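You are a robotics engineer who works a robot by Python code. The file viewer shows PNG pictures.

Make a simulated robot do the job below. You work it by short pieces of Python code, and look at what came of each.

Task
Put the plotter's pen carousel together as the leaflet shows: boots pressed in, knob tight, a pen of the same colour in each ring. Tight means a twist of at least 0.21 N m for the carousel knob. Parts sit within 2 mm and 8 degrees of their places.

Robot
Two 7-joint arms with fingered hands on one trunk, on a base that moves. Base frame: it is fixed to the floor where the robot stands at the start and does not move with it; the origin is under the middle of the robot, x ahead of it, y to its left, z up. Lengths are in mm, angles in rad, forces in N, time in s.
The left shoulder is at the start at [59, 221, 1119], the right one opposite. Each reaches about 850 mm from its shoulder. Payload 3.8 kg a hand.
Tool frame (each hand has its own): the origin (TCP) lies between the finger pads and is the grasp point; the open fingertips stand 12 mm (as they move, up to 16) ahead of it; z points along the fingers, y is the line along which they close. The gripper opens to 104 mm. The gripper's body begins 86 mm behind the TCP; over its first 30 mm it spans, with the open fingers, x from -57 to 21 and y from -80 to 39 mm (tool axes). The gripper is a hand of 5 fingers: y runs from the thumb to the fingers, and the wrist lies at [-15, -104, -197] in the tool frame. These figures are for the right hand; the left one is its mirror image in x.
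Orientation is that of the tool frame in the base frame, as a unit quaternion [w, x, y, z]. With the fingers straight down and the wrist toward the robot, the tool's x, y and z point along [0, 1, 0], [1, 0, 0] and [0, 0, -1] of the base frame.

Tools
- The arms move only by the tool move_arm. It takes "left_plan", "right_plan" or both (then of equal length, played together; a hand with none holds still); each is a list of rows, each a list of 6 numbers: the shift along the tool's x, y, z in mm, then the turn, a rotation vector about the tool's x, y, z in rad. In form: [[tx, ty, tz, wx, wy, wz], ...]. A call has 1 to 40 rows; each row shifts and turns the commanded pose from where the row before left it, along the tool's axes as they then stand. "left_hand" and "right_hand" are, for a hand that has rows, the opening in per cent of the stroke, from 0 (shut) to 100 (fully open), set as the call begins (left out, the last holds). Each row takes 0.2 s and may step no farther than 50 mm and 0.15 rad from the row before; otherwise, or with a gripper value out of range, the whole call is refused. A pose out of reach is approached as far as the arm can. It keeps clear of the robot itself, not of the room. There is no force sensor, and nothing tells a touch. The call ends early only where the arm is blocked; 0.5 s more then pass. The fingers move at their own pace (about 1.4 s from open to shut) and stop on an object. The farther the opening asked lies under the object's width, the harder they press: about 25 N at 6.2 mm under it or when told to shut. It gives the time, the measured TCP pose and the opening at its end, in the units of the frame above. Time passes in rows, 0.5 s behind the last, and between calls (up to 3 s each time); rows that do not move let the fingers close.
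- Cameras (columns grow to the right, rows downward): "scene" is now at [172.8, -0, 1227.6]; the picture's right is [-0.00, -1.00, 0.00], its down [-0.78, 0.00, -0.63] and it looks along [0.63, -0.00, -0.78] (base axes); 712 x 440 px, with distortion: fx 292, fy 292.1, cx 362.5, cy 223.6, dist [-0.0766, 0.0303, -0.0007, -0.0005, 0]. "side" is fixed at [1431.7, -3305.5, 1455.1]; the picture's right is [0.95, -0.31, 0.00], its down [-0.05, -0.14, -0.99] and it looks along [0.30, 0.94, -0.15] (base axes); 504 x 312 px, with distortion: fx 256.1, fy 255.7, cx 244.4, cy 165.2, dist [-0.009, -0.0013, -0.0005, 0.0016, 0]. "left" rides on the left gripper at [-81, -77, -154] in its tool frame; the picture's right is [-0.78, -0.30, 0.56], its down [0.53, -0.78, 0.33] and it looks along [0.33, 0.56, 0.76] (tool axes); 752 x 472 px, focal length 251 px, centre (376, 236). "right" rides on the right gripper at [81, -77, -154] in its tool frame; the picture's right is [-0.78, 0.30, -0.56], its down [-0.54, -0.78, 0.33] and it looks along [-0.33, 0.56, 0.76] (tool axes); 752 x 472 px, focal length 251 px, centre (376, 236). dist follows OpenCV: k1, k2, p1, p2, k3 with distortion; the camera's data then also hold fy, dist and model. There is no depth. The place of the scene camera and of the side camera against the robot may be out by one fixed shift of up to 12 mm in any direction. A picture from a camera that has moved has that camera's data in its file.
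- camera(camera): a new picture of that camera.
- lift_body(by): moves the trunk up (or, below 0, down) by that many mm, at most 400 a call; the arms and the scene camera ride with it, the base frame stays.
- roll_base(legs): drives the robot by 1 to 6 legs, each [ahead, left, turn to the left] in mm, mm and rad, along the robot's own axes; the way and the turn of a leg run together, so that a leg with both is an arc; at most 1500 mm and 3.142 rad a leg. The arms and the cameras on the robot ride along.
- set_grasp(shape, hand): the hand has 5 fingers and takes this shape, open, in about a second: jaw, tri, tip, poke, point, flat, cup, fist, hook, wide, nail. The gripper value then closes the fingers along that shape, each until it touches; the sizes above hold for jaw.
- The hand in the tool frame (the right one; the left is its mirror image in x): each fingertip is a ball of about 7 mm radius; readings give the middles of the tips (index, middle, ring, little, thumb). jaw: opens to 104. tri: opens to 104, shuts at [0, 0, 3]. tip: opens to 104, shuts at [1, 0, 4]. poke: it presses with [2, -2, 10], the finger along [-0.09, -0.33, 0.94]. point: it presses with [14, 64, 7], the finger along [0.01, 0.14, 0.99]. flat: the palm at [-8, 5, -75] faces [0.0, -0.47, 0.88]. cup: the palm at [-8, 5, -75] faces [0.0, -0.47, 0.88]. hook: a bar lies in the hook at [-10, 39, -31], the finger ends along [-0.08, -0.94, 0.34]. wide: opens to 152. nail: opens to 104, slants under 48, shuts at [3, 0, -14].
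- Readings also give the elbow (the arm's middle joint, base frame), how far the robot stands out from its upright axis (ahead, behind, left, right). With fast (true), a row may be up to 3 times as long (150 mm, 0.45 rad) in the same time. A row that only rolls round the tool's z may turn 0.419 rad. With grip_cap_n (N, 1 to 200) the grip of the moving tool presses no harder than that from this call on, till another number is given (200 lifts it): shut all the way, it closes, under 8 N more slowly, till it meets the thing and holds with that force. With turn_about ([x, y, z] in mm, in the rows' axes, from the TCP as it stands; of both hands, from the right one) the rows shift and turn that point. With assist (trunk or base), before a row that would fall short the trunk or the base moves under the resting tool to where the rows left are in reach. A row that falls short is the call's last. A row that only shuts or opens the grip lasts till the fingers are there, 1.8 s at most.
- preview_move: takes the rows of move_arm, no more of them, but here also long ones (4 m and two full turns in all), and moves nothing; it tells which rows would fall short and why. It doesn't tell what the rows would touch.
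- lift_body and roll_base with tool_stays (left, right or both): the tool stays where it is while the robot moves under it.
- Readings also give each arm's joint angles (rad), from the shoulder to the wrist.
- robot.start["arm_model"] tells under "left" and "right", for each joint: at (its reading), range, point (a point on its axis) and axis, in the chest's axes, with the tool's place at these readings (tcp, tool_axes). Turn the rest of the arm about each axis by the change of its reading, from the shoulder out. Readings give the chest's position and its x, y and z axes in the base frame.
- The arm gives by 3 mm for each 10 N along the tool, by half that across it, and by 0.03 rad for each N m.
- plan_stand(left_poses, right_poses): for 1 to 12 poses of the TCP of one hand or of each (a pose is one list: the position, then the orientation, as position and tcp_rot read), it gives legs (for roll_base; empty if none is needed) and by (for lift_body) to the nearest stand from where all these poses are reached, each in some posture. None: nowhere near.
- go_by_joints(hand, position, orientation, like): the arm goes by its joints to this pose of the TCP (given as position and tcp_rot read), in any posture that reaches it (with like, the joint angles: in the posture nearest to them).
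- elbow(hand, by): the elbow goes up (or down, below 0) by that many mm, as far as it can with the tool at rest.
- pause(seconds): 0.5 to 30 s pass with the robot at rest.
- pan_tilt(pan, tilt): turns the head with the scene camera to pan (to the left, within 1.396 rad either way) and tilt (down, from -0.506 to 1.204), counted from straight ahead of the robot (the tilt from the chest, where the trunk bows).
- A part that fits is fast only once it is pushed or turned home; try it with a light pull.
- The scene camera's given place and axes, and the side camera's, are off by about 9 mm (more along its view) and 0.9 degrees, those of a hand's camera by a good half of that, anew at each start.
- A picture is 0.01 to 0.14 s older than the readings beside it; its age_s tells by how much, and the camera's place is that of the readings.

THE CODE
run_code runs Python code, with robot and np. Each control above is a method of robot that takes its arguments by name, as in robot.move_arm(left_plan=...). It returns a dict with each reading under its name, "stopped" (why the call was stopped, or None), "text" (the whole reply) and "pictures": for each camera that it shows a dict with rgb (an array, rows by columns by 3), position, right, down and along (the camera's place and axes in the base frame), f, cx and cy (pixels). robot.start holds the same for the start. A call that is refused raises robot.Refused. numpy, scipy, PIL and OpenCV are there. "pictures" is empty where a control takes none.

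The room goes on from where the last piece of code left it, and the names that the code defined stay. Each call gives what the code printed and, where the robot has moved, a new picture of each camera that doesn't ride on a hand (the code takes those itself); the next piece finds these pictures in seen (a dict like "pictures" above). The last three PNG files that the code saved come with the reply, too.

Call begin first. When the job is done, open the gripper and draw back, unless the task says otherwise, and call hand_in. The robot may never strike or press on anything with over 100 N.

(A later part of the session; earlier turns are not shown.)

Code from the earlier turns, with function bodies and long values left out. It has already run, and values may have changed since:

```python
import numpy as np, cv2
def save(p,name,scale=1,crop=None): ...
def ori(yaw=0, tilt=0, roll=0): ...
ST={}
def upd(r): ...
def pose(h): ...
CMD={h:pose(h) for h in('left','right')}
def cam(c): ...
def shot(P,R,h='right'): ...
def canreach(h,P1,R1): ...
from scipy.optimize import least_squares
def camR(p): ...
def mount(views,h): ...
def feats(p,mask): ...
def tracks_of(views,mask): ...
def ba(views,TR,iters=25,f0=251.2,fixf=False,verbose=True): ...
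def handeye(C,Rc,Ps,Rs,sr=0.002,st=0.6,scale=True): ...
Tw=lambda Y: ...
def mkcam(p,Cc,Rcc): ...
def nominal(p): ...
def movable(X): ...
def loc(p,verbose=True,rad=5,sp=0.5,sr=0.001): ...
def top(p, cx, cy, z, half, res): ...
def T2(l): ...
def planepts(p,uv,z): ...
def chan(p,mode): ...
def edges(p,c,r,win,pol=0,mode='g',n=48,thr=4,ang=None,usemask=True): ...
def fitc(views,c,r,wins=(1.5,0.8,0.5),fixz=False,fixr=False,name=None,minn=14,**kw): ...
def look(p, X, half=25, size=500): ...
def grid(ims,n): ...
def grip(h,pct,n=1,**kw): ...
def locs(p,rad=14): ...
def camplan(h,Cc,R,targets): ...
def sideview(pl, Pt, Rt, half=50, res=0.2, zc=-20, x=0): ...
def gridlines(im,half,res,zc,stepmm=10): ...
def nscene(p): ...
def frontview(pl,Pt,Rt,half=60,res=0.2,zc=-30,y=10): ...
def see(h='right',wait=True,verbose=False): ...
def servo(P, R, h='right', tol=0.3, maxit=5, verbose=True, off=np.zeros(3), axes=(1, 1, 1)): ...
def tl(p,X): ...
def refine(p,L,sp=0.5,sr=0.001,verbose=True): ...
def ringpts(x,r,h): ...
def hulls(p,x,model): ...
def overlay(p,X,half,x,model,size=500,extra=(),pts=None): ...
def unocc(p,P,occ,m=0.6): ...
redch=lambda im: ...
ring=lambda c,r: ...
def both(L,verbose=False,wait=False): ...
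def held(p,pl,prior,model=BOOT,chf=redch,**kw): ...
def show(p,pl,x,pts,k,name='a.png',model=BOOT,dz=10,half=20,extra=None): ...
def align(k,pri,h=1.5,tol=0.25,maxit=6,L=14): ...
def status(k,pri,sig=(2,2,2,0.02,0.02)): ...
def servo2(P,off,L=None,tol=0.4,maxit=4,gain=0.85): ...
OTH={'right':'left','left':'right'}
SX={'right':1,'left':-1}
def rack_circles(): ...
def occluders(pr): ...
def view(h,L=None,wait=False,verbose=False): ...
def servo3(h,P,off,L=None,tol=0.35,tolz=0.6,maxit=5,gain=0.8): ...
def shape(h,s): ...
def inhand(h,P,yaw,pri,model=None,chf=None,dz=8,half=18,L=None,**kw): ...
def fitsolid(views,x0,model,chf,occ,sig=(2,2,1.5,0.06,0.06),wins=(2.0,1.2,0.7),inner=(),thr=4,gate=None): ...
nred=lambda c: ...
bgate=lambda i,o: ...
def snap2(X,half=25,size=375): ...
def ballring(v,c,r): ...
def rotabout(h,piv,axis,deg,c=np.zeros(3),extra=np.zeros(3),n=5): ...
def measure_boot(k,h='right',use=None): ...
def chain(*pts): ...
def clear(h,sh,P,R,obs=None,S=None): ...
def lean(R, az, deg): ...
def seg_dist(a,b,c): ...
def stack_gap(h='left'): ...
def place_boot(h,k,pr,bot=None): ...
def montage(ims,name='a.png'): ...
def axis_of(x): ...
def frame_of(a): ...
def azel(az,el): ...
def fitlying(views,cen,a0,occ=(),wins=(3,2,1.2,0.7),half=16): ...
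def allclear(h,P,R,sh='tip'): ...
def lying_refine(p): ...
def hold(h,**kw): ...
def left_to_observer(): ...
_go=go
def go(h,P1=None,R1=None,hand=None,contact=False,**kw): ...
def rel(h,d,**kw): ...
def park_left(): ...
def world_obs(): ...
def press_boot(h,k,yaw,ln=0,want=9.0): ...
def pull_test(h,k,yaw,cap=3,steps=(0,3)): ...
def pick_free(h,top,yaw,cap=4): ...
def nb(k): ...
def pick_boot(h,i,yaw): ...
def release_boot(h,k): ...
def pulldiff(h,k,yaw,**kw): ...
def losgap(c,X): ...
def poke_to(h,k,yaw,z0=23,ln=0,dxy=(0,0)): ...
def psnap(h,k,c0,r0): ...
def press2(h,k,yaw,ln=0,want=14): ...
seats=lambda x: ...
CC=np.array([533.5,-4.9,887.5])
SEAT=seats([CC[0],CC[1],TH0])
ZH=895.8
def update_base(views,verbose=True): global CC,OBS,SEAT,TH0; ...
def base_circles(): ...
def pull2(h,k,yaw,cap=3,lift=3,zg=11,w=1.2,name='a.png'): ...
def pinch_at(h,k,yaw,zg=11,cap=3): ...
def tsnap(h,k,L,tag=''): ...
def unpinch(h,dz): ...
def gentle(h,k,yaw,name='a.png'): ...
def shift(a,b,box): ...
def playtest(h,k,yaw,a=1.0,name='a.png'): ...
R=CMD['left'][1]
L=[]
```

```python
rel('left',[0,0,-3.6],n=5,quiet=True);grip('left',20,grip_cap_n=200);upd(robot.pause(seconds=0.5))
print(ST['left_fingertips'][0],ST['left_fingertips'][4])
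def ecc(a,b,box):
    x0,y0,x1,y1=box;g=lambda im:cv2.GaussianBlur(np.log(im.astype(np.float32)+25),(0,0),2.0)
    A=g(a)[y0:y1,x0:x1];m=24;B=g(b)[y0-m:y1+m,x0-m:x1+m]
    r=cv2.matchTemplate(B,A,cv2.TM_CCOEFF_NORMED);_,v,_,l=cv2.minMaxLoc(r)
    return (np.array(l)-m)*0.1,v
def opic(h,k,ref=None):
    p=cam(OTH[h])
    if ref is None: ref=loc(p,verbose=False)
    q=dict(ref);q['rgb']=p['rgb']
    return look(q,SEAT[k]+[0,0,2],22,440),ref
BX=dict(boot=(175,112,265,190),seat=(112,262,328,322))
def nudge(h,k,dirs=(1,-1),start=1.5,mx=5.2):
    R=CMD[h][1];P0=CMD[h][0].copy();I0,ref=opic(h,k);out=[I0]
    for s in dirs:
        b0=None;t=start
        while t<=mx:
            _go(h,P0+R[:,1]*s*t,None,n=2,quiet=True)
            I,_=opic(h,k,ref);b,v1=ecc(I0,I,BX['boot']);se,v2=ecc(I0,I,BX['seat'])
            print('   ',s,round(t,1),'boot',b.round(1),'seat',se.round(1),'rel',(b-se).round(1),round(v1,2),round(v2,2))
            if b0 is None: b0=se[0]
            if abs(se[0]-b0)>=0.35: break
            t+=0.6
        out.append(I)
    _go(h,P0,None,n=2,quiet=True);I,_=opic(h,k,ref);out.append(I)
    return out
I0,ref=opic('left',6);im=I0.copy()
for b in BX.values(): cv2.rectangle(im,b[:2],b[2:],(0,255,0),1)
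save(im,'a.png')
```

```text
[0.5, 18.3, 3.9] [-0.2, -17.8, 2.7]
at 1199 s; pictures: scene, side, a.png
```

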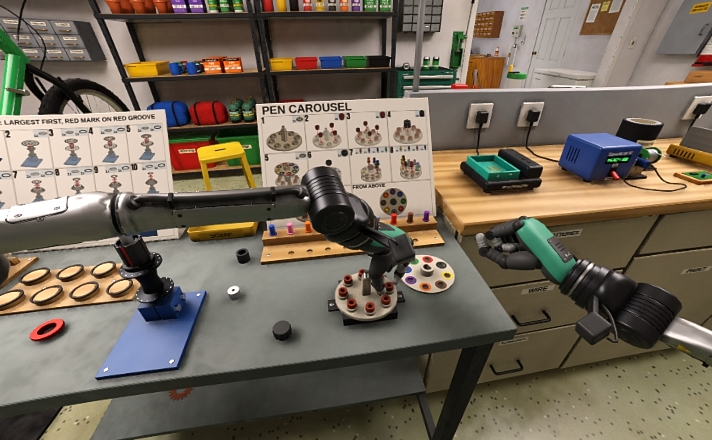

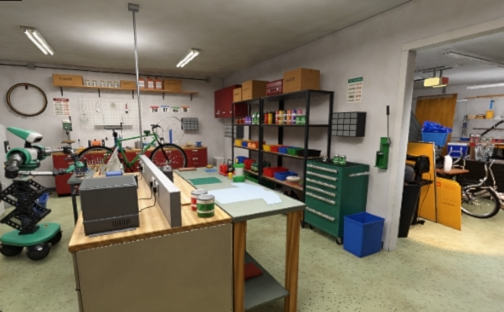

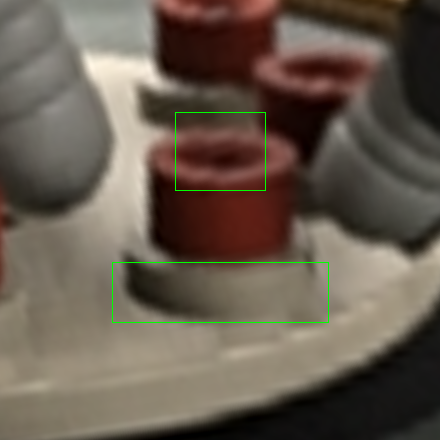

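```python
BX=dict(boot=(168,138,280,188),seat=(112,266,328,322))
grip('left',16.5);upd(robot.pause(seconds=0.5));print(ST['left_fingertips'][0],ST['left_fingertips'][4])
out=nudge('left',6,start=1.2,mx=4.9);save(grid(out,4),'a.png')
```

```text
[-1.1, 12.5, 4.0] [-0.3, -14.1, 2.2]
    1 1.2 boot [1.8 0.5] seat [0. 0.] rel [1.8 0.5] 0.89 0.97
    1 1.8 boot [1.4 0.5] seat [-0.1 -0.1] rel [1.5 0.6] 0.86 0.98
    1 2.4 boot [1.4 0.5] seat [0. 0.] rel [1.4 0.5] 0.87 0.98
    1 3.0 boot [1.7 0.6] seat [0.  0.1] rel [1.7 0.5] 0.87 0.97
    1 3.6 boot [1.7 0.6] seat [0. 0.] rel [1.7 0.6] 0.88 0.97
    1 4.2 boot [2.4 0.3] seat [0. 0.] rel [2.4 0.3] 0.81 0.99
    1 4.8 boot [2.4 0.3] seat [0.1 0. ] rel [2.3 0.3] 0.75 0.99
    -1 1.2 boot [1.2 0.2] seat [0.5 0.1] rel [0.7 0.1] 0.88 0.98
    -1 1.8 boot [0.6 0. ] seat [0.4 0. ] rel [0.2 0. ] 0.93 0.98
    -1 2.4 boot [0.6 0.1] seat [0.4 0. ] rel [0.2 0.1] 0.91 0.98
    -1 3.0 boot [ 0.1 -0.5] seat [0.2 0. ] rel [-0.1 -0.5] 0.83 0.99
    -1 3.6 boot [ 0.3 -0.4] seat [0.2 0. ] rel [ 0.1 -0.4] 0.86 0.99
    -1 4.2 boot [ 0.1 -0.4] seat [ 0.  -0.1] rel [ 0.1 -0.3] 0.87 0.98
at 1209 s; pictures: scene, side, a.png
```

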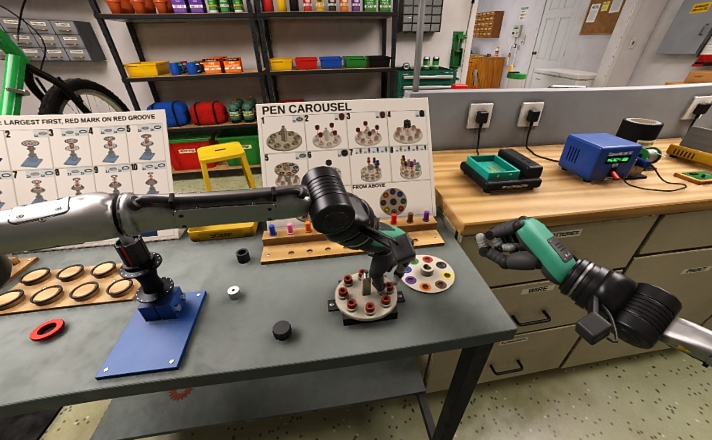

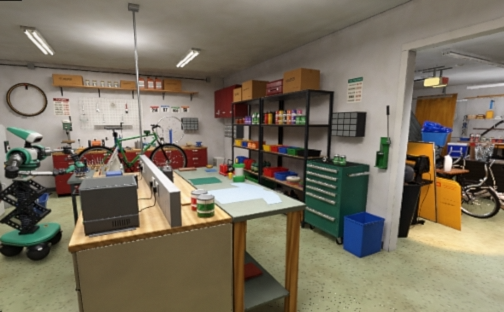

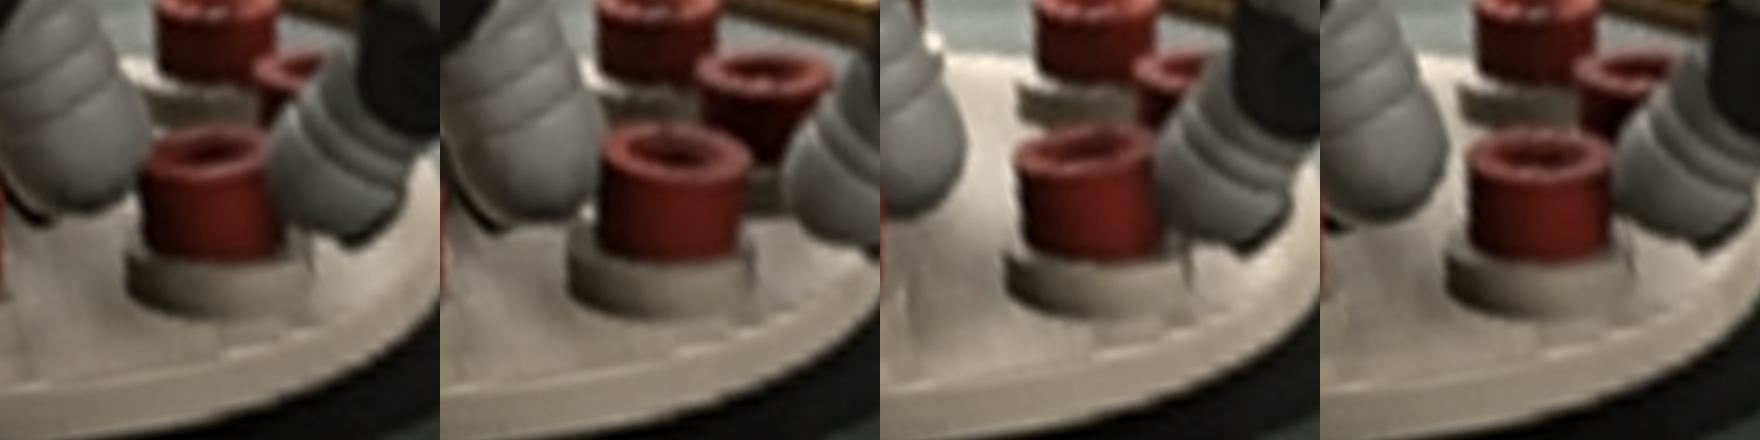

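```python
grip('left',24);rel('left',[0,0,18],n=4,quiet=True);rel('left',[0,0,45],quiet=True)
update_base([view('left'),view('right')]);measure_boot(6,'left')
po0=np.array([-2.7,-0.5,3.0])
for k in(5,6,7):
  print(k,[(y,float(clear('left','poke',SEAT[k]+[0,0,13]-ori(y,0)@po0,ori(y,0)))) for y in(-60,-45,-30,-15,0,15,30,45,60)])
```

```text
base [533.18, -4.35, 8.35] med 0.2 holes 6 r 3.22
boot 6 top-seat [0.26, 0.25, 9.17] tilt [-1.1 -0.4]
5 [(-60, 8.9), (-45, 2.7), (-30, 0.5), (-15, -2.1), (0, -2.9), (15, -2.2), (30, -7.3), (45, -1.4), (60, 5.4)]
6 [(-60, 5.9), (-45, 14.0), (-30, 15.6), (-15, 8.9), (0, 2.7), (15, 0.5), (30, -2.1), (45, -2.9), (60, -2.2)]
7 [(-60, -1.3), (-45, -4.3), (-30, -1.3), (-15, 5.9), (0, 14.0), (15, 15.6), (30, 8.9), (45, 2.7), (60, 0.5)]
at 1212 s; pictures: scene, side
```

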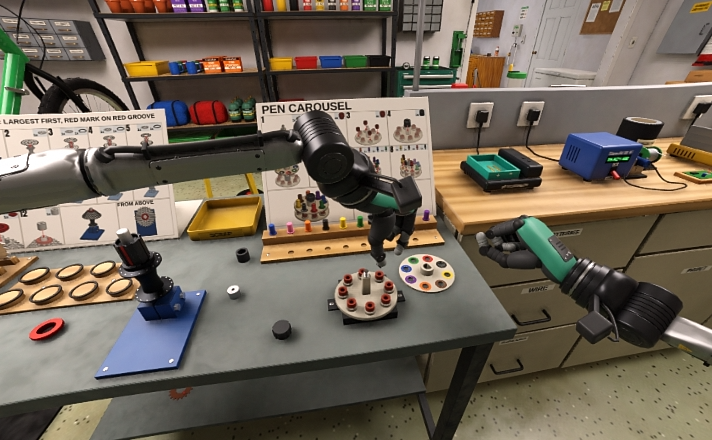

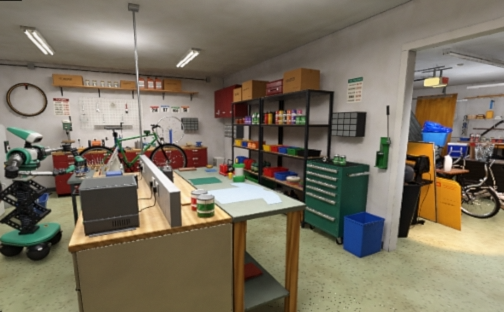

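```python
def press3(h,k,yaw,ln=0,want=14,hold_s=1.0):
    p,e,po=poke_to(h,k,yaw,20.5,ln,dxy=(0.0,0))
    assert np.linalg.norm(np.array(ST[h+'_fingertips'][0])-po)<2.5 and np.abs(e[:2]).max()<1
    I0,ref=opic(h,k);out=[I0]
    c0=p['Pt']-CMD[h][0];r0=pose(h)[0]-CMD[h][0];dz=14.3-(20.5-e[2]);tot=0
    for i in range(9):
        _go(h,CMD[h][0]+[0,0,dz],None,n=3,quiet=True)
        tot+=dz;im,b,d=psnap(h,k,c0,r0);out.append(opic(h,k,ref)[0])
        if np.linalg.norm(b[:2])>3.2 or b[2]<12.5: print('  !! off');break
        if d[2]>want-0.8: break
        dz=-min(3.8,want-d[2]+0.2)
    upd(robot.pause(seconds=hold_s))
    _go(h,CMD[h][0]+[0,0,-tot+3],None,n=7,quiet=True);out.append(opic(h,k,ref)[0]);rel(h,[0,0,50],quiet=True)
    return out
out=press3('left',6,-35)
save(grid([o[90:350,90:350] for o in out],4),'a.png')
for I in out[1:]: print(ecc(out[0],I,(135,200,310,268)),ecc(out[0],I,BX['seat']))
```

```text
poke tip [-1.5  0.8  3.1]
  servo it 2 e [-0.4, -0.26, 0.3]
  ball-seat [-1.4  0.6 14.8] defl [-0.5  0.1  0.8] read [0.4 0.5 0.5] tip [-2.4, -1.3, 3.3]
  ball-seat [-0.7  0.2 14.4] defl [ 0.2 -0.3  4.1] read [0.8 0.3 4. ] tip [-2.4, -1.3, 3.3]
  ball-seat [-1.6  0.4 15.6] defl [-0.2 -0.1  7.2] read [ 0.2 -0.6  8.4] tip [-2.7, -1.7, 1.3]
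  ball-seat [-0.8 -0.  15.4] defl [ 0.6 -0.5 10.8] read [ 2.  -1.4  9.8] tip [-2.7, -1.7, 1.3]
  ball-seat [-1.6  0.3 14.8] defl [-0.2 -0.2 13.6] read [ 0.6  0.4 13. ] tip [-2.7, -1.7, 1.3]
(array([0.2, 0.1]), 0.99676114320755) (array([0.2, 0. ]), 0.9940973520278931)
(array([0.4, 0.1]), 0.9951549172401428) (array([0.4, 0.1]), 0.9958151578903198)
(array([0.8, 0.4]), 0.9944720268249512) (array([0.9, 0.4]), 0.9923970699310303)
(array([1.4, 0.9]), 0.9905508160591125) (array([1.5, 0.9]), 0.9892159700393677)
(array([2.1, 1.1]), 0.9902626872062683) (array([2.3, 1.1]), 0.9906690120697021)
(array([1.1, 0.3]), 0.9939130544662476) (array([1.2, 0.3]), 0.990199625492096)
at 1228 s; pictures: scene, side, a.png
```

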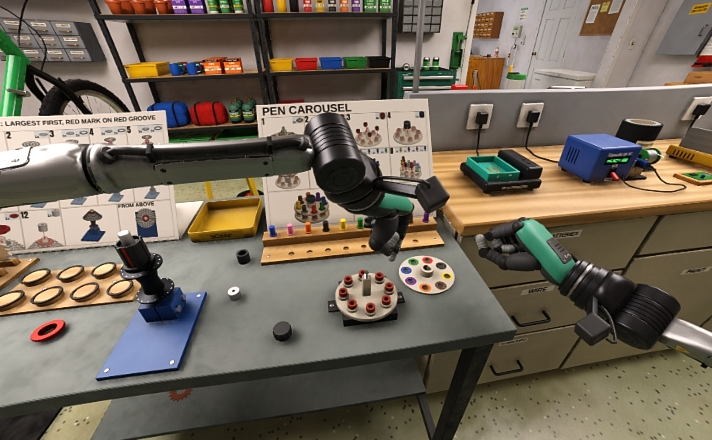

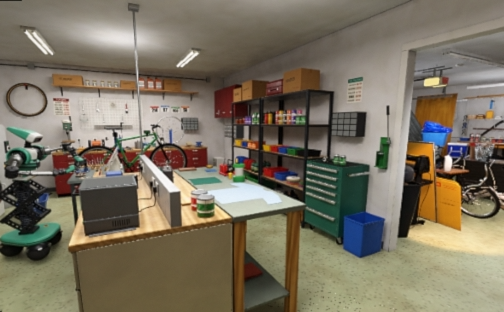

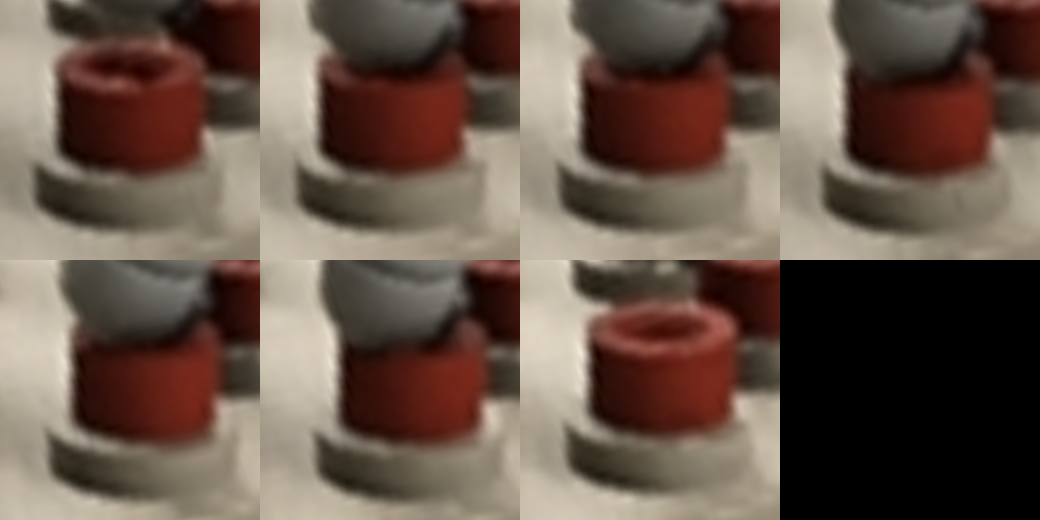

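```python
def open_at(h,k,yaw,zg=11,pct=19):
    if CMD[h][0][2]<945: rel(h,[0,0,960-CMD[h][0][2]],quiet=True)
    update_base([view(h),view(OTH[h])])
    if ST[h+'_shape']!='tip': hold(h,grip_cap_n=200);shape(h,'tip')
    R=ori(yaw,0);Lc=base_circles();off=np.array([0.6*SX[h],-1.0,0])
    assert clear(h,'tip',SEAT[k]+[0,0,12],R)>2
    assert canreach(h,SEAT[k]+[0,0,10],R)
    go(h,SEAT[k]+[0,0,72],R,hand=pct,quiet=True,grip_cap_n=200)
    go(h,SEAT[k]+[0,0,26],R,step=16,quiet=True)
    ft=np.array(ST[h+'_fingertips']);print('  tips',ft[0],ft[4]);gap=(ft[0][1]-ft[4][1]-14-14.4)/2;assert gap>1.2
    off=np.array([(ft[0][0]+ft[4][0])/2+0.4*SX[h],(ft[0][1]+ft[4][1])/2,0])
    p,e=servo3(h,SEAT[k]+[0,0,25],off,Lc,tol=0.6,tolz=1.5)
    rel(h,e+[0,0,-11],n=3,quiet=True)
    p,e=servo3(h,SEAT[k]+[0,0,zg],off,Lc,tol=0.5,tolz=0.7,maxit=4)
    return gap
def nudge(h,k,gap,over=1.6,name='a.png'):
    R=CMD[h][1];P0=CMD[h][0].copy();I0,ref=opic(h,k);out=[I0];res=[]
    for s in(1,-1):
        _go(h,P0+R[:,1]*s*(gap-1),None,n=2,quiet=True)
        for t in(gap+over/2,gap+over):
            _go(h,P0+R[:,1]*s*t,None,n=3,quiet=True)
            I,_=opic(h,k,ref);b,v1=ecc(I0,I,BX['boot']);se,v2=ecc(I0,I,BX['seat'])
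            print('   ',s,round(t,1),'boot',b.round(1),'seat',se.round(1),'rel',(b-se).round(1),round(v1,2),round(v2,2))
        out.append(I)
    _go(h,P0,None,n=2,quiet=True);I,_=opic(h,k,ref);out.append(I)
    save(grid(out,4),name)
gap=open_at('left',6,-47,pct=20);print(gap);nudge('left',6,gap)
```

```text
base [533.75, -4.6, 8.71] med 0.15 holes 6 r 3.19
  tips [-0.5 13.5  2.9] [ -0.4 -15.    2.2]
Traceback (most recent call last):
  File "code145", line 27, in <module>
    gap=open_at('left',6,-47,pct=20);print(gap);nudge('left',6,gap)
  File "code145", line 10, in open_at
    ft=np.array(ST[h+'_fingertips']);print('  tips',ft[0],ft[4]);gap=(ft[0][1]-ft[4][1]-14-14.4)/2;assert gap>1.2
                                                                                                          ^^^^^^^
AssertionError
at 1231 s; pictures: scene, side
```

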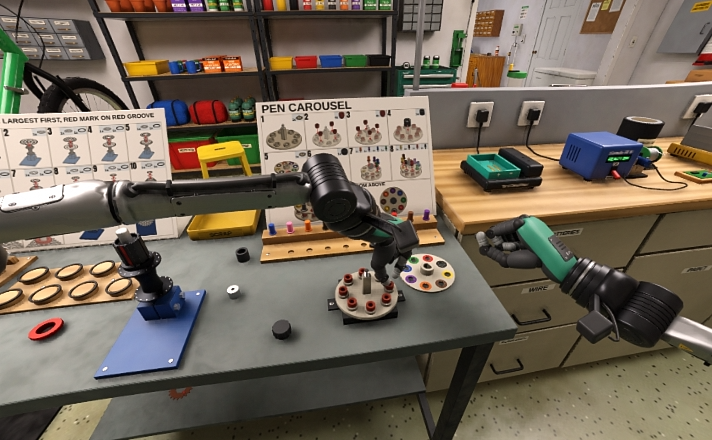

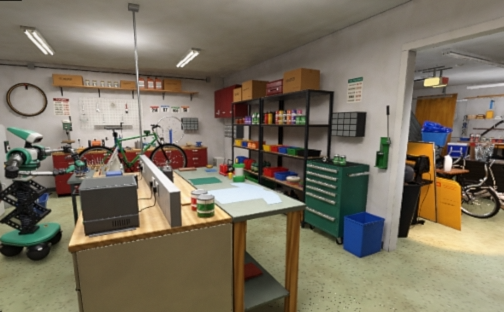

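```python
grip('left',40);gap=open_at('left',6,-47,pct=24.5);print(gap);nudge('left',6,gap)
```

```text
base [533.92, -4.66, 8.73] med 0.15 holes 7 r 3.18
  tips [-0.6 19.6  4.8] [  0.5 -20.4   3.2]
  servo it 1 e [-0.55, 0.33, 0.05]
  servo it 1 e [0.29, -0.36, -0.17]
5.8
    1 6.6 boot [0.1 0. ] seat [-0.2  0. ] rel [0.3 0. ] 0.98 0.97
    1 7.4 boot [0.1 0. ] seat [-0.1  0. ] rel [0.2 0. ] 0.98 0.97
    -1 6.6 boot [ 0.  -0.1] seat [ 0.  -0.1] rel [0. 0.] 0.97 0.99
    -1 7.4 boot [-1.   0.1] seat [-1.   0.1] rel [0. 0.] 0.94 0.98
at 1244 s; pictures: scene, side, a.png
```

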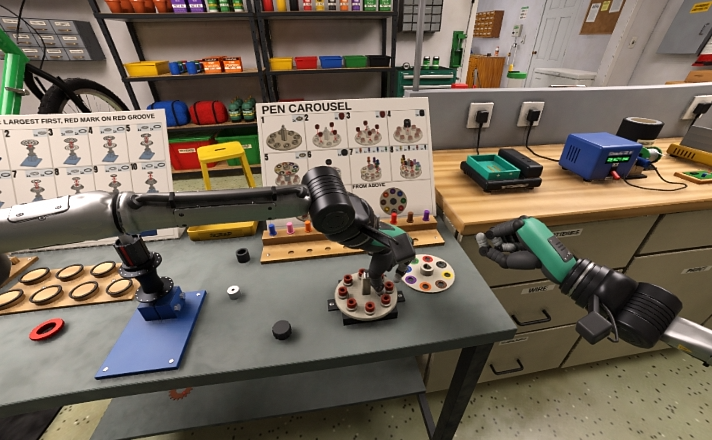

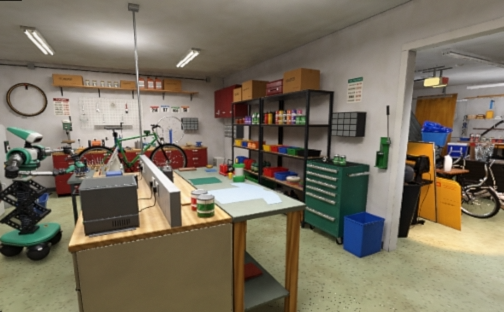

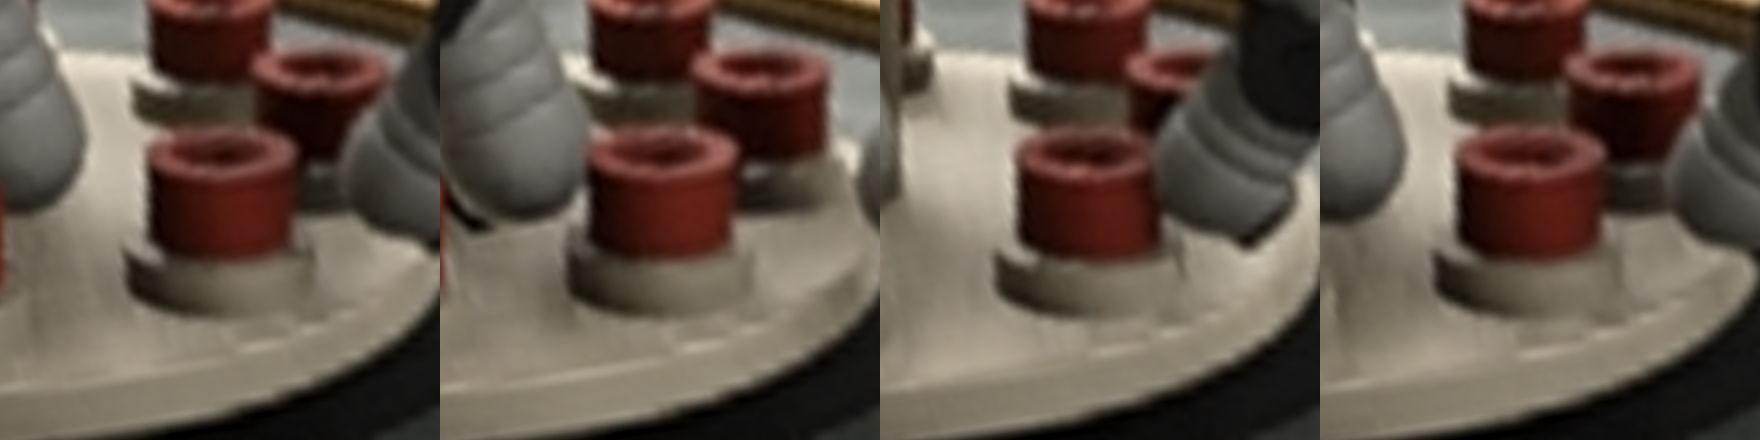

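```python
def push(h,k,s,t0,tmax,name='a.png',step=0.7,stop=0.6):
    R=CMD[h][1];P0=CMD[h][0].copy();I0,ref=opic(h,k);out=[I0];t=t0
    _go(h,P0+R[:,1]*s*(t0-1.5),None,n=2,quiet=True)
    while t<=tmax:
        _go(h,P0+R[:,1]*s*t,None,n=2,quiet=True)
        I,_=opic(h,k,ref);b,v1=ecc(I0,I,BX['boot']);se,v2=ecc(I0,I,BX['seat']);out.append(I)
        print('   ',s,round(t,1),'boot',b.round(1),'seat',se.round(1),'rel',(b-se).round(1),round(v1,2),round(v2,2))
        if abs(b[0])>=stop: break
        t+=step
    _go(h,P0,None,n=2,quiet=True);I,_=opic(h,k,ref);out.append(I)
    save(grid([out[0]]+out[-3:],4),name)
push('left',6,1,6.0,9.0)
```

```text
1 6.0 boot [0.1 0.1] seat [0.1 0.2] rel [ 0.  -0.1] 0.96 0.98
    1 6.7 boot [0.4 0.1] seat [0.4 0.1] rel [0. 0.] 0.96 0.98
    1 7.4 boot [ 1.2 -0.1] seat [1.1 0. ] rel [ 0.1 -0.1] 0.95 0.97
at 1248 s; pictures: scene, side, a.png
```

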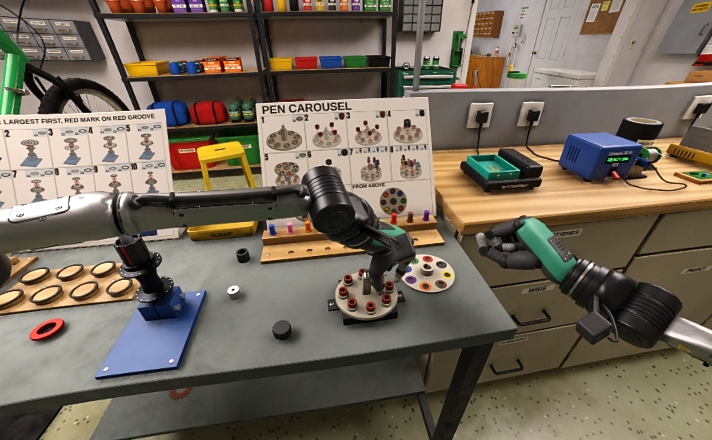

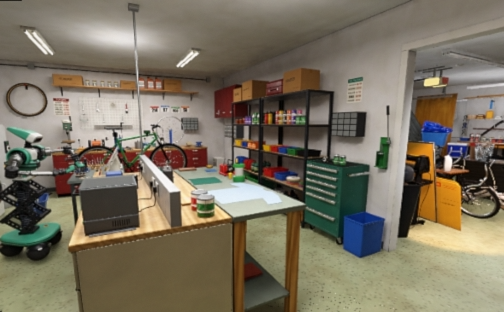

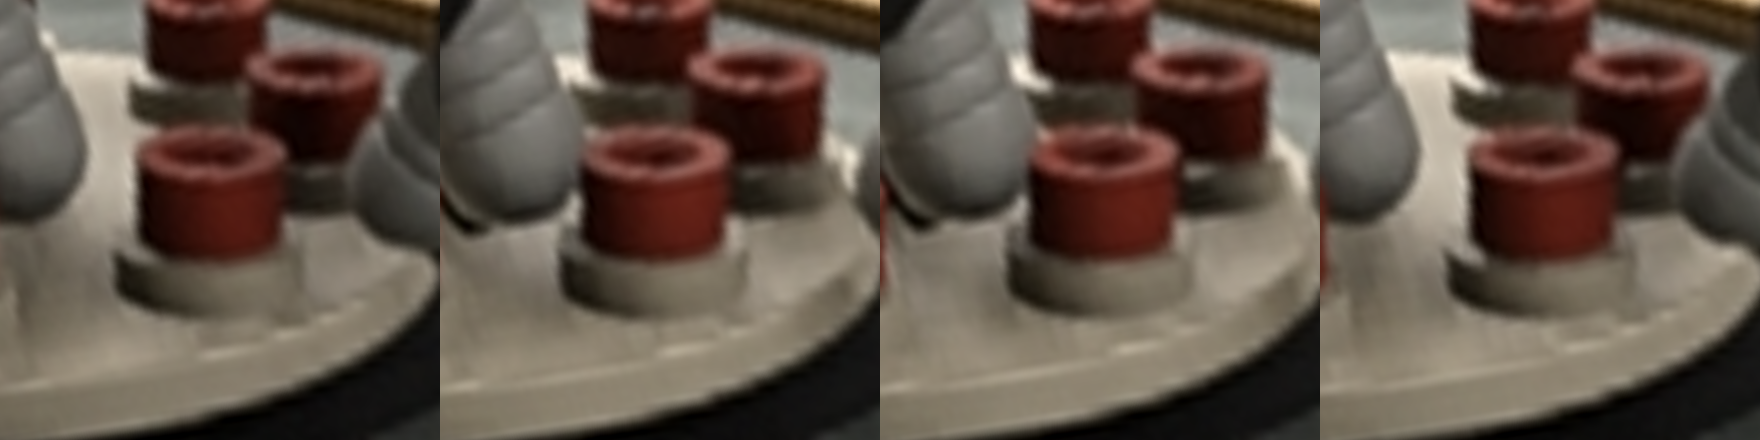

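```python
def holes(p):
    H={}
    for k in range(8):
        x=np.r_[SEAT[k,:2],ZH,3.3];ok=True
        for win in(2.0,1.0,0.6):
            e=edges(p,x[:3],x[3],win,pol=1,mode='r',n=24,usemask=False,thr=4)
            if len(e)<17: ok=False;break
            P=planepts(p,e,ZH)[:,:2]
            s=least_squares(lambda y:np.r_[np.linalg.norm(P-y[:2],axis=1)-y[2],0.5*(y[2]-3.3)],x[[0,1,3]],loss='cauchy',f_scale=0.3);x[[0,1,3]]=s.x
        if ok and abs(x[3]-3.3)<0.5 and np.median(np.abs(s.fun))<0.22: H[k]=x[:2]
    return H
def reldisp(H0,H1,k):
    J=[j for j in H0 if j in H1 and j!=k]
    if k not in H0 or k not in H1 or len(J)<3: return None
    A=np.array([H0[j] for j in J]);B=np.array([H1[j] for j in J]);c=CC[:2]
    f=lambda y,P:P+y[:2]+y[2]*(P-c)@np.array([[0,1],[-1,0]])+y[3]*(P-c)
    s=least_squares(lambda y:(f(y,A)-B).ravel(),np.zeros(4),loss='cauchy',f_scale=0.2)
    return H1[k]-H0[k],H1[k]-f(s.x,H0[k][None])[0]
def nudge2(h,k,yaw,name='a.png',over=2.2,both=False):
    gap=open_at(h,k,yaw,pct=25)
    R=CMD[h][1];P0=CMD[h][0].copy();s0=np.sign(R[:2,1]@(SEAT[k]-CC)[:2]);ref=None;out=[]
    I0,ref=opic(h,k);p=view(h);H0=holes(p);out.append([I0,look(p,SEAT[k]+[0,0,2],22,440)])
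    for s in((s0,-s0) if both else (s0,)):
        ax=R[:2,1]*s;t=gap
        _go(h,P0+R[:,1]*s*(t-1.5),None,n=3,quiet=True)
        while t<=gap+over+0.01:
            _go(h,P0+R[:,1]*s*t,None,n=2,quiet=True)
            I,_=opic(h,k,ref);b,v1=ecc(I0,I,BX['boot']);se,v2=ecc(I0,I,BX['seat']);p=view(h);r=reldisp(H0,holes(p),k)
            print('   seat',k,'t',round(t-gap,1),'obs boot',b.round(1),'rel',(b-se).round(1),round(v1,2),round(v2,2),'| own',None if r is None else ('abs',round(r[0]@ax,2),'rel',round(r[1]@ax,2)))
            if (r is not None and r[0]@ax>0.7) or (v1>0.9 and abs(b[0])>0.7): break
            t+=0.733
        out.append([I,look(p,SEAT[k]+[0,0,2],22,440)])
    _go(h,P0,None,n=3,quiet=True)
    rel(h,[0,0,18],n=4,quiet=True);rel(h,[0,0,42],quiet=True)
    save(grid([o[0] for o in out]+[o[1] for o in out],2*len(out)),name)
rel('left',[0,0,18],n=4,quiet=True);rel('left',[0,0,42],quiet=True)
nudge2('left',7,-2,'a.png');nudge2('left',0,-27,'b.png')
```

```text
base [533.55, -4.86, 8.79] med 0.15 holes 6 r 3.22
  tips [-0.6 19.6  4.8] [ -0.3 -20.6   2.9]
  servo it 1 e [-0.32, 0.35, 0.2]
  servo it 1 e [-0.38, 0.22, -0.43]
   seat 7 t 0.0 obs boot [0.9 0.1] rel [ 0.9 -0.1] 0.8 1.0 | own ('abs', np.float64(0.15), 'rel', np.float64(-0.29))
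   seat 7 t 0.7 obs boot [1.1 0. ] rel [ 1.3 -0.1] 0.72 1.0 | own ('abs', np.float64(0.04), 'rel', np.float64(-0.04))
   seat 7 t 1.5 obs boot [1.3 0. ] rel [ 1.3 -0.2] 0.63 0.99 | own ('abs', np.float64(0.22), 'rel', np.float64(0.2))
   seat 7 t 2.2 obs boot [1.5 0. ] rel [ 1.4 -0.3] 0.57 0.99 | own ('abs', np.float64(-0.15), 'rel', np.float64(0.03))
  base [533.81, -4.75, 8.82] med 0.16 holes 6 r 3.31
  tips [-0.6 19.6  4.8] [ -0.5 -21.4   2. ]
  servo it 1 e [-0.45, 0.04, -0.22]
  servo it 1 e [0.25, 0.05, 0.18]
   seat 0 t 0.0 obs boot [-0.1  0. ] rel [-0.1  0. ] 0.98 0.98 | own ('abs', np.float64(0.08), 'rel', np.float64(-0.32))
   seat 0 t 0.7 obs boot [0.  0.1] rel [-0.1  0. ] 0.97 0.97 | own None
   seat 0 t 1.5 obs boot [0.1 0.1] rel [0. 0.] 0.94 0.97 | own None
   seat 0 t 2.2 obs boot [0.  0.1] rel [-0.1  0. ] 0.96 0.97 | own ('abs', np.float64(0.19), 'rel', np.float64(-0.16))
at 1274 s; pictures: scene, side, a.png, b.png
```

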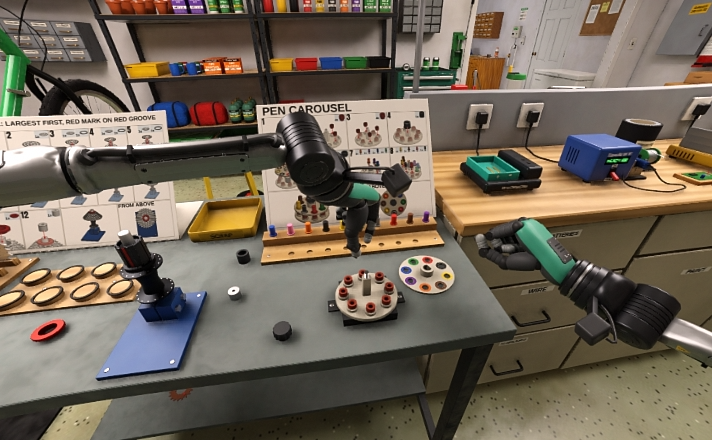

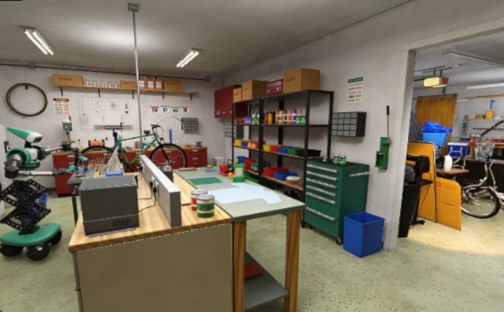

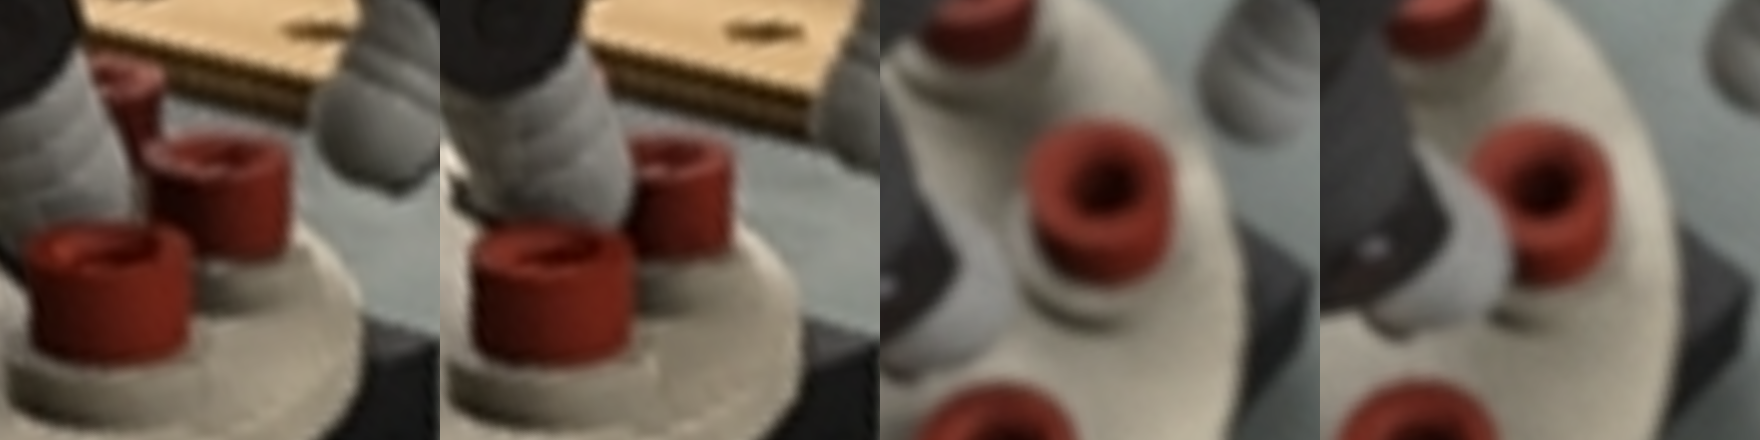

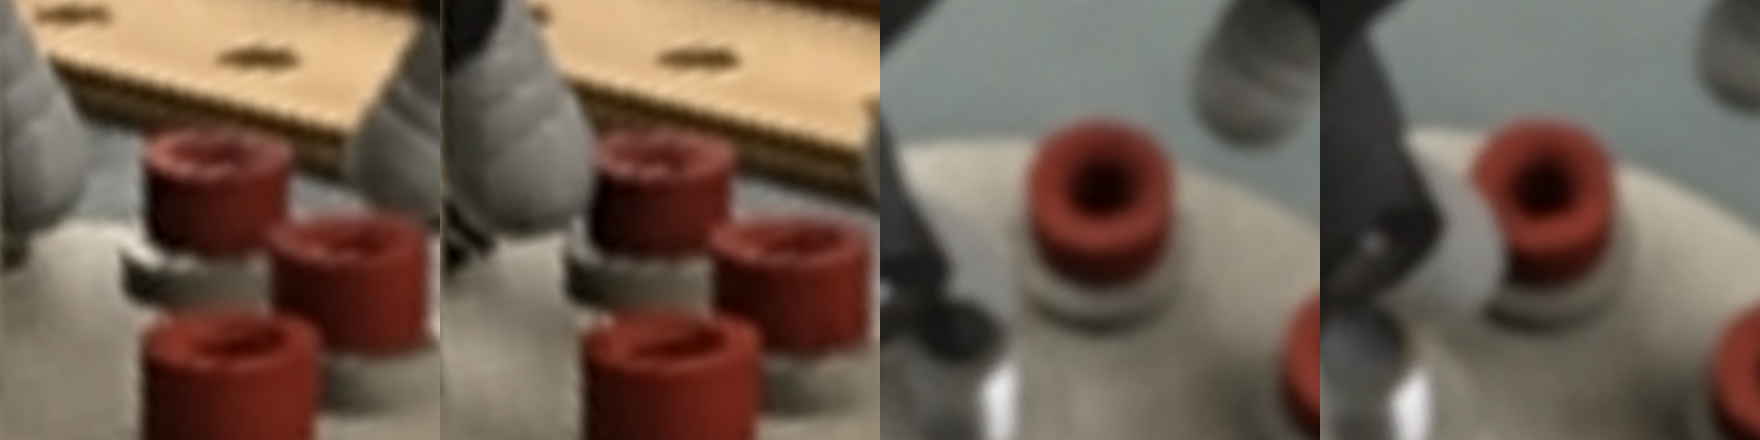

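```python
def nudge3(h,k,yaw,name='a.png',over=2.3,oin=1.6):
    gap=open_at(h,k,yaw,pct=25)
    R=CMD[h][1];P0=CMD[h][0].copy();s0=np.sign(R[:2,1]@(SEAT[k]-CC)[:2]);out=[]
    I0,ref=opic(h,k)
    for s,ov in((-s0,oin),(s0,over)):
        ax=R[:2,1]*s;t=gap
        _go(h,P0+R[:,1]*s*(t-2.5),None,n=3,quiet=True)
        I0,_=opic(h,k,ref);p=view(h);H0=holes(p);W0=look(p,SEAT[k]+[0,0,2],22,440)
        while t<=gap+ov+0.01:
            _go(h,P0+R[:,1]*s*t,None,n=2,quiet=True)
            I,_=opic(h,k,ref);b,v1=ecc(I0,I,BX['boot']);se,v2=ecc(I0,I,BX['seat']);p=view(h);r=reldisp(H0,holes(p),k)
            print('   seat',k,'out' if s==s0 else 'in','t',round(t-gap,1),'obs seat',se.round(1),'rel',(b-se).round(1),round(v1,2),'| own',None if r is None else 'abs %.2f rel %.2f'%(r[0]@ax,r[1]@ax))
            if (r is not None and r[0]@ax>0.7) or (v2>0.9 and abs(se[0])>0.6): break
            t+=0.76
        out+=[[I0,W0],[I,look(p,SEAT[k]+[0,0,2],22,440)]]
    _go(h,P0,None,n=3,quiet=True)
    rel(h,[0,0,18],n=4,quiet=True);rel(h,[0,0,42],quiet=True)
    save(grid([o[0][60:360] for o in out]+[o[1][60:360] for o in out],4),name)
nudge3('left',0,-27,'a.png');nudge3('left',7,-2,'b.png')
```

```text
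base [533.67, -5.11, 8.69] med 0.15 holes 8 r 3.24
  tips [-0.6 19.6  4.8] [ -0.5 -20.7   3. ]
  servo it 1 e [-0.39, 0.11, 0.02]
  servo it 2 e [0.02, -0.19, -0.12]
   seat 0 in t 0.0 obs seat [ 0.  -0.3] rel [0.2 0.1] 0.95 | own abs 0.05 rel -0.08
   seat 0 in t 0.8 obs seat [ 0.  -0.2] rel [0.3 0.1] 0.96 | own abs 0.20 rel 0.30
   seat 0 in t 1.5 obs seat [-0.5 -0.3] rel [-0.6 -0.1] 0.91 | own abs 0.73 rel 0.55
   seat 0 out t 0.0 obs seat [0. 0.] rel [0. 0.] 1.0 | own abs -0.00 rel 0.13
   seat 0 out t 0.8 obs seat [0.6 0. ] rel [0. 0.] 0.98 | own abs 0.55 rel -0.05
  base [533.63, -4.94, 9.05] med 0.15 holes 8 r 3.23
  tips [-0.6 19.6  4.8] [ -0.5 -20.7   3. ]
  servo it 1 e [-0.35, 0.44, -0.1]
  servo it 2 e [0.36, 0.11, 0.27]
   seat 7 in t 0.0 obs seat [-0.1  0. ] rel [-0.2 -0.1] 0.96 | own abs -0.43 rel -0.55
   seat 7 in t 0.8 obs seat [-0.1  0. ] rel [-0.3  0. ] 0.95 | own abs -0.55 rel -0.73
   seat 7 in t 1.5 obs seat [-0.8  0.3] rel [-0.1 -0.1] 0.93 | own abs 0.90 rel 0.50
   seat 7 out t 0.0 obs seat [0. 0.] rel [0. 0.] 0.99 | own abs -0.54 rel -0.25
   seat 7 out t 0.8 obs seat [0.2 0.1] rel [0.3 0. ] 0.92 | own abs -0.72 rel -0.77
   seat 7 out t 1.5 obs seat [1. 0.] rel [ 0.  -0.1] 0.85 | own abs 0.25 rel -0.05
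at 1300 s; pictures: scene, side, a.png, b.png
```

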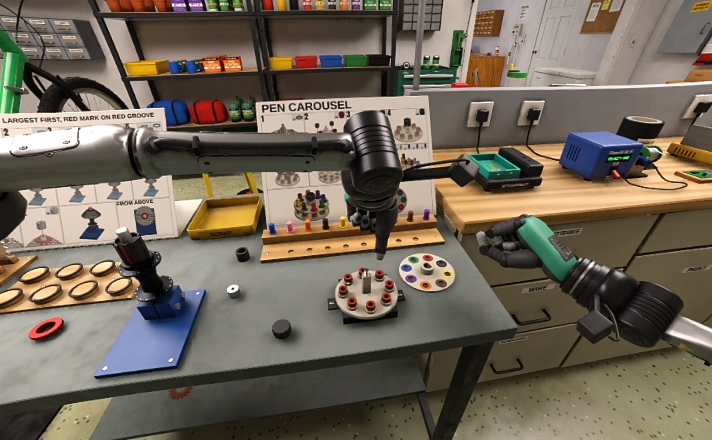

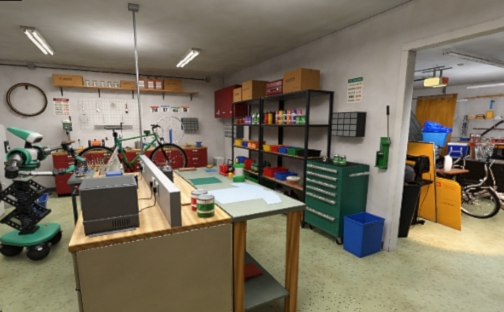

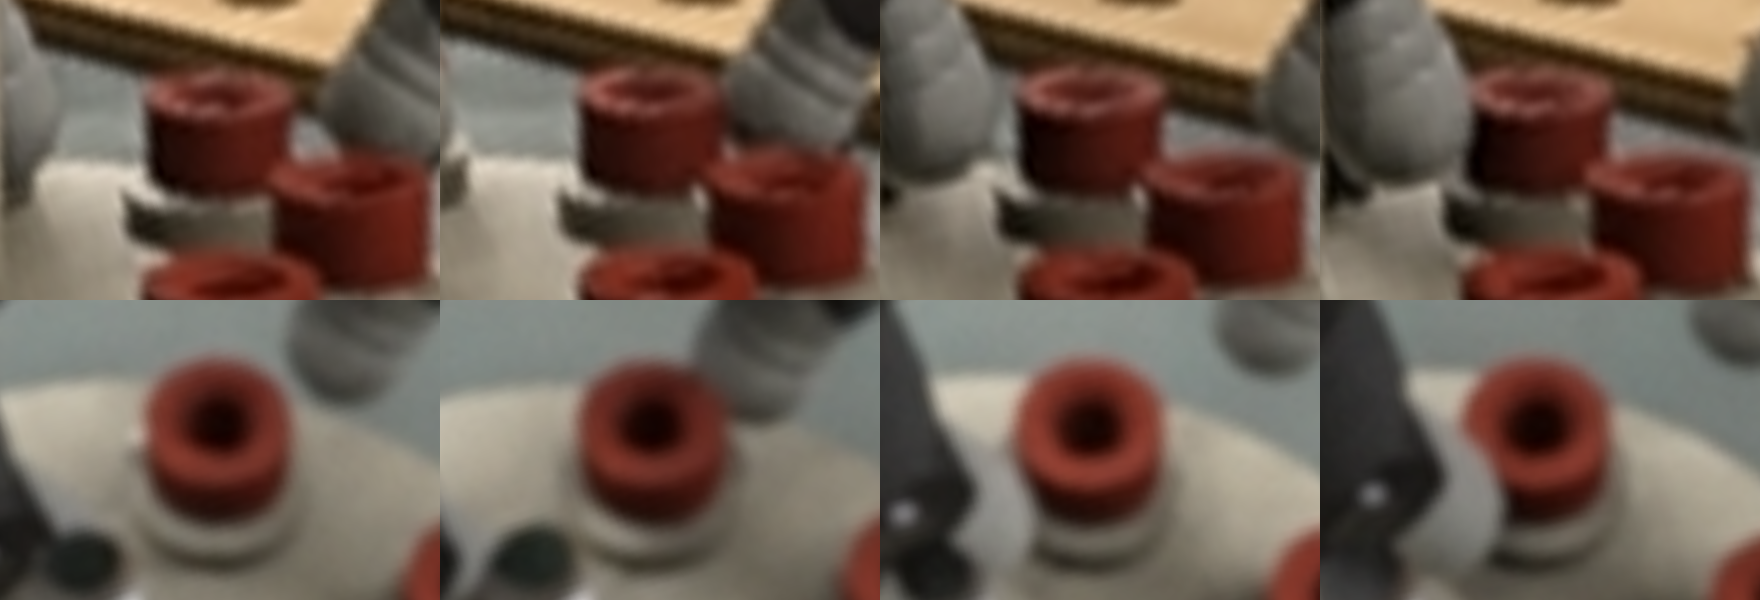

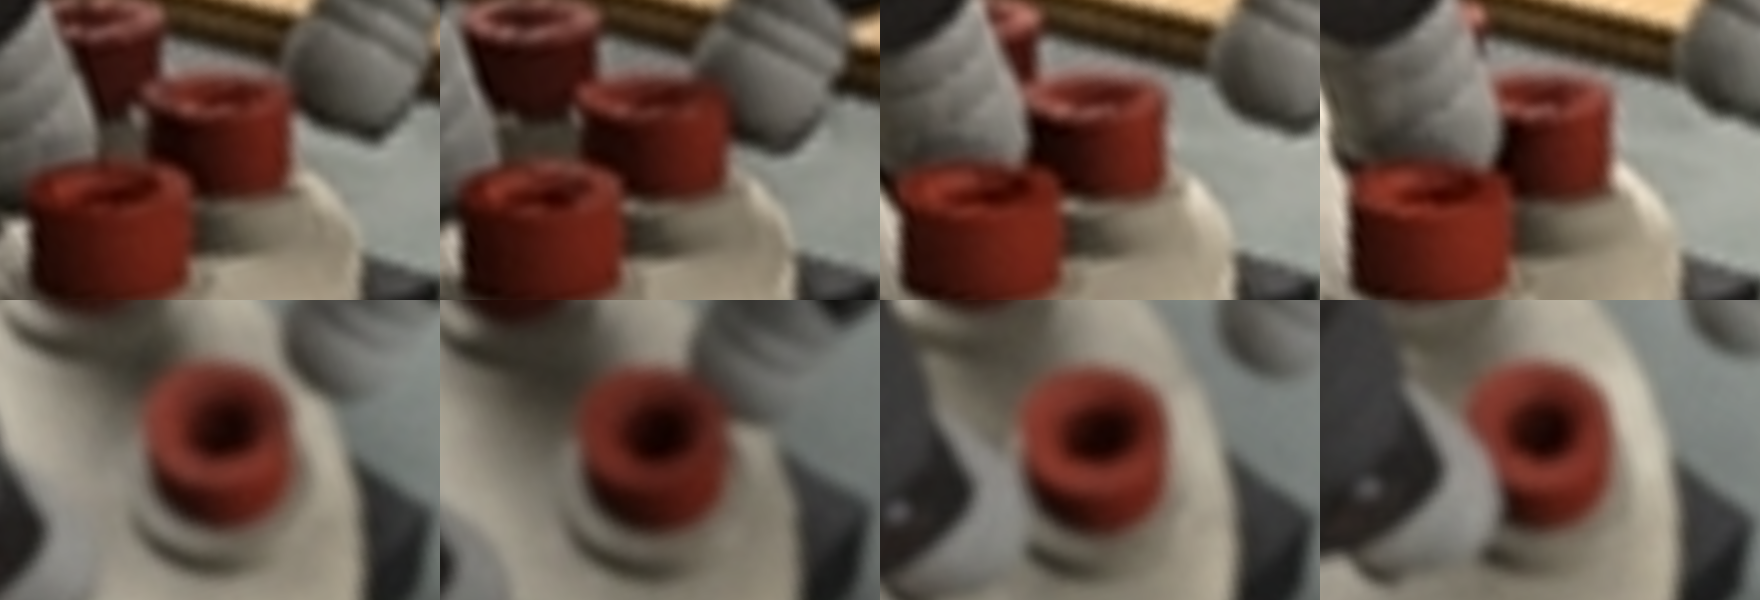

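```python
nudge3('left',3,-2,'a.png');nudge3('left',2,-47,'b.png')
```

```text
base [533.73, -4.99, 8.87] med 0.18 holes 6 r 3.36
  tips [ 0.2 19.7  4.1] [ -0.5 -20.7   3. ]
  servo it 2 e [0.33, 0.54, -0.25]
  servo it 1 e [-0.24, 0.23, -0.6]
   seat 3 in t 0.0 obs seat [0.  0.1] rel [ 0.  -0.1] 0.99 | own abs -0.15 rel -0.14
   seat 3 in t 0.8 obs seat [0.  0.1] rel [ 0.  -0.1] 0.99 | own abs -0.25 rel -0.30
   seat 3 in t 1.5 obs seat [0.1 0.1] rel [ 0.  -0.1] 0.99 | own abs 0.28 rel 0.12
   seat 3 out t 0.0 obs seat [ 0.  -0.1] rel [-0.1  0. ] 0.99 | own abs 0.23 rel 0.23
   seat 3 out t 0.8 obs seat [-0.1 -0.1] rel [0. 0.] 0.99 | own abs 0.07 rel -0.17
   seat 3 out t 1.5 obs seat [-0.5  0. ] rel [-0.1  0. ] 0.98 | own None
   seat 3 out t 2.3 obs seat [-0.9 -0.1] rel [-0.2  0.1] 0.96 | own None
  base [533.13, -4.42, 9.45] med 0.2 holes 8 r 3.13
  tips [ 0.5 19.8  3.5] [  0.1 -21.2   3.1]
  servo it 2 e [0.32, 0.2, 0.3]
  servo it 1 e [-0.19, -0.08, -0.1]
   seat 2 in t 0.0 obs seat [0. 0.] rel [0. 0.] 1.0 | own None
   seat 2 in t 0.8 obs seat [0.4 0.2] rel [ 0.  -0.1] 0.98 | own None
   seat 2 in t 1.5 obs seat [0.8 0. ] rel [0.1 0. ] 0.97 | own None
   seat 2 out t 0.0 obs seat [0.  0.1] rel [ 0.  -0.1] 1.0 | own None
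   seat 2 out t 0.8 obs seat [-1.  0.] rel [0. 0.] 0.97 | own None
at 1329 s; pictures: scene, side, a.png, b.png
```

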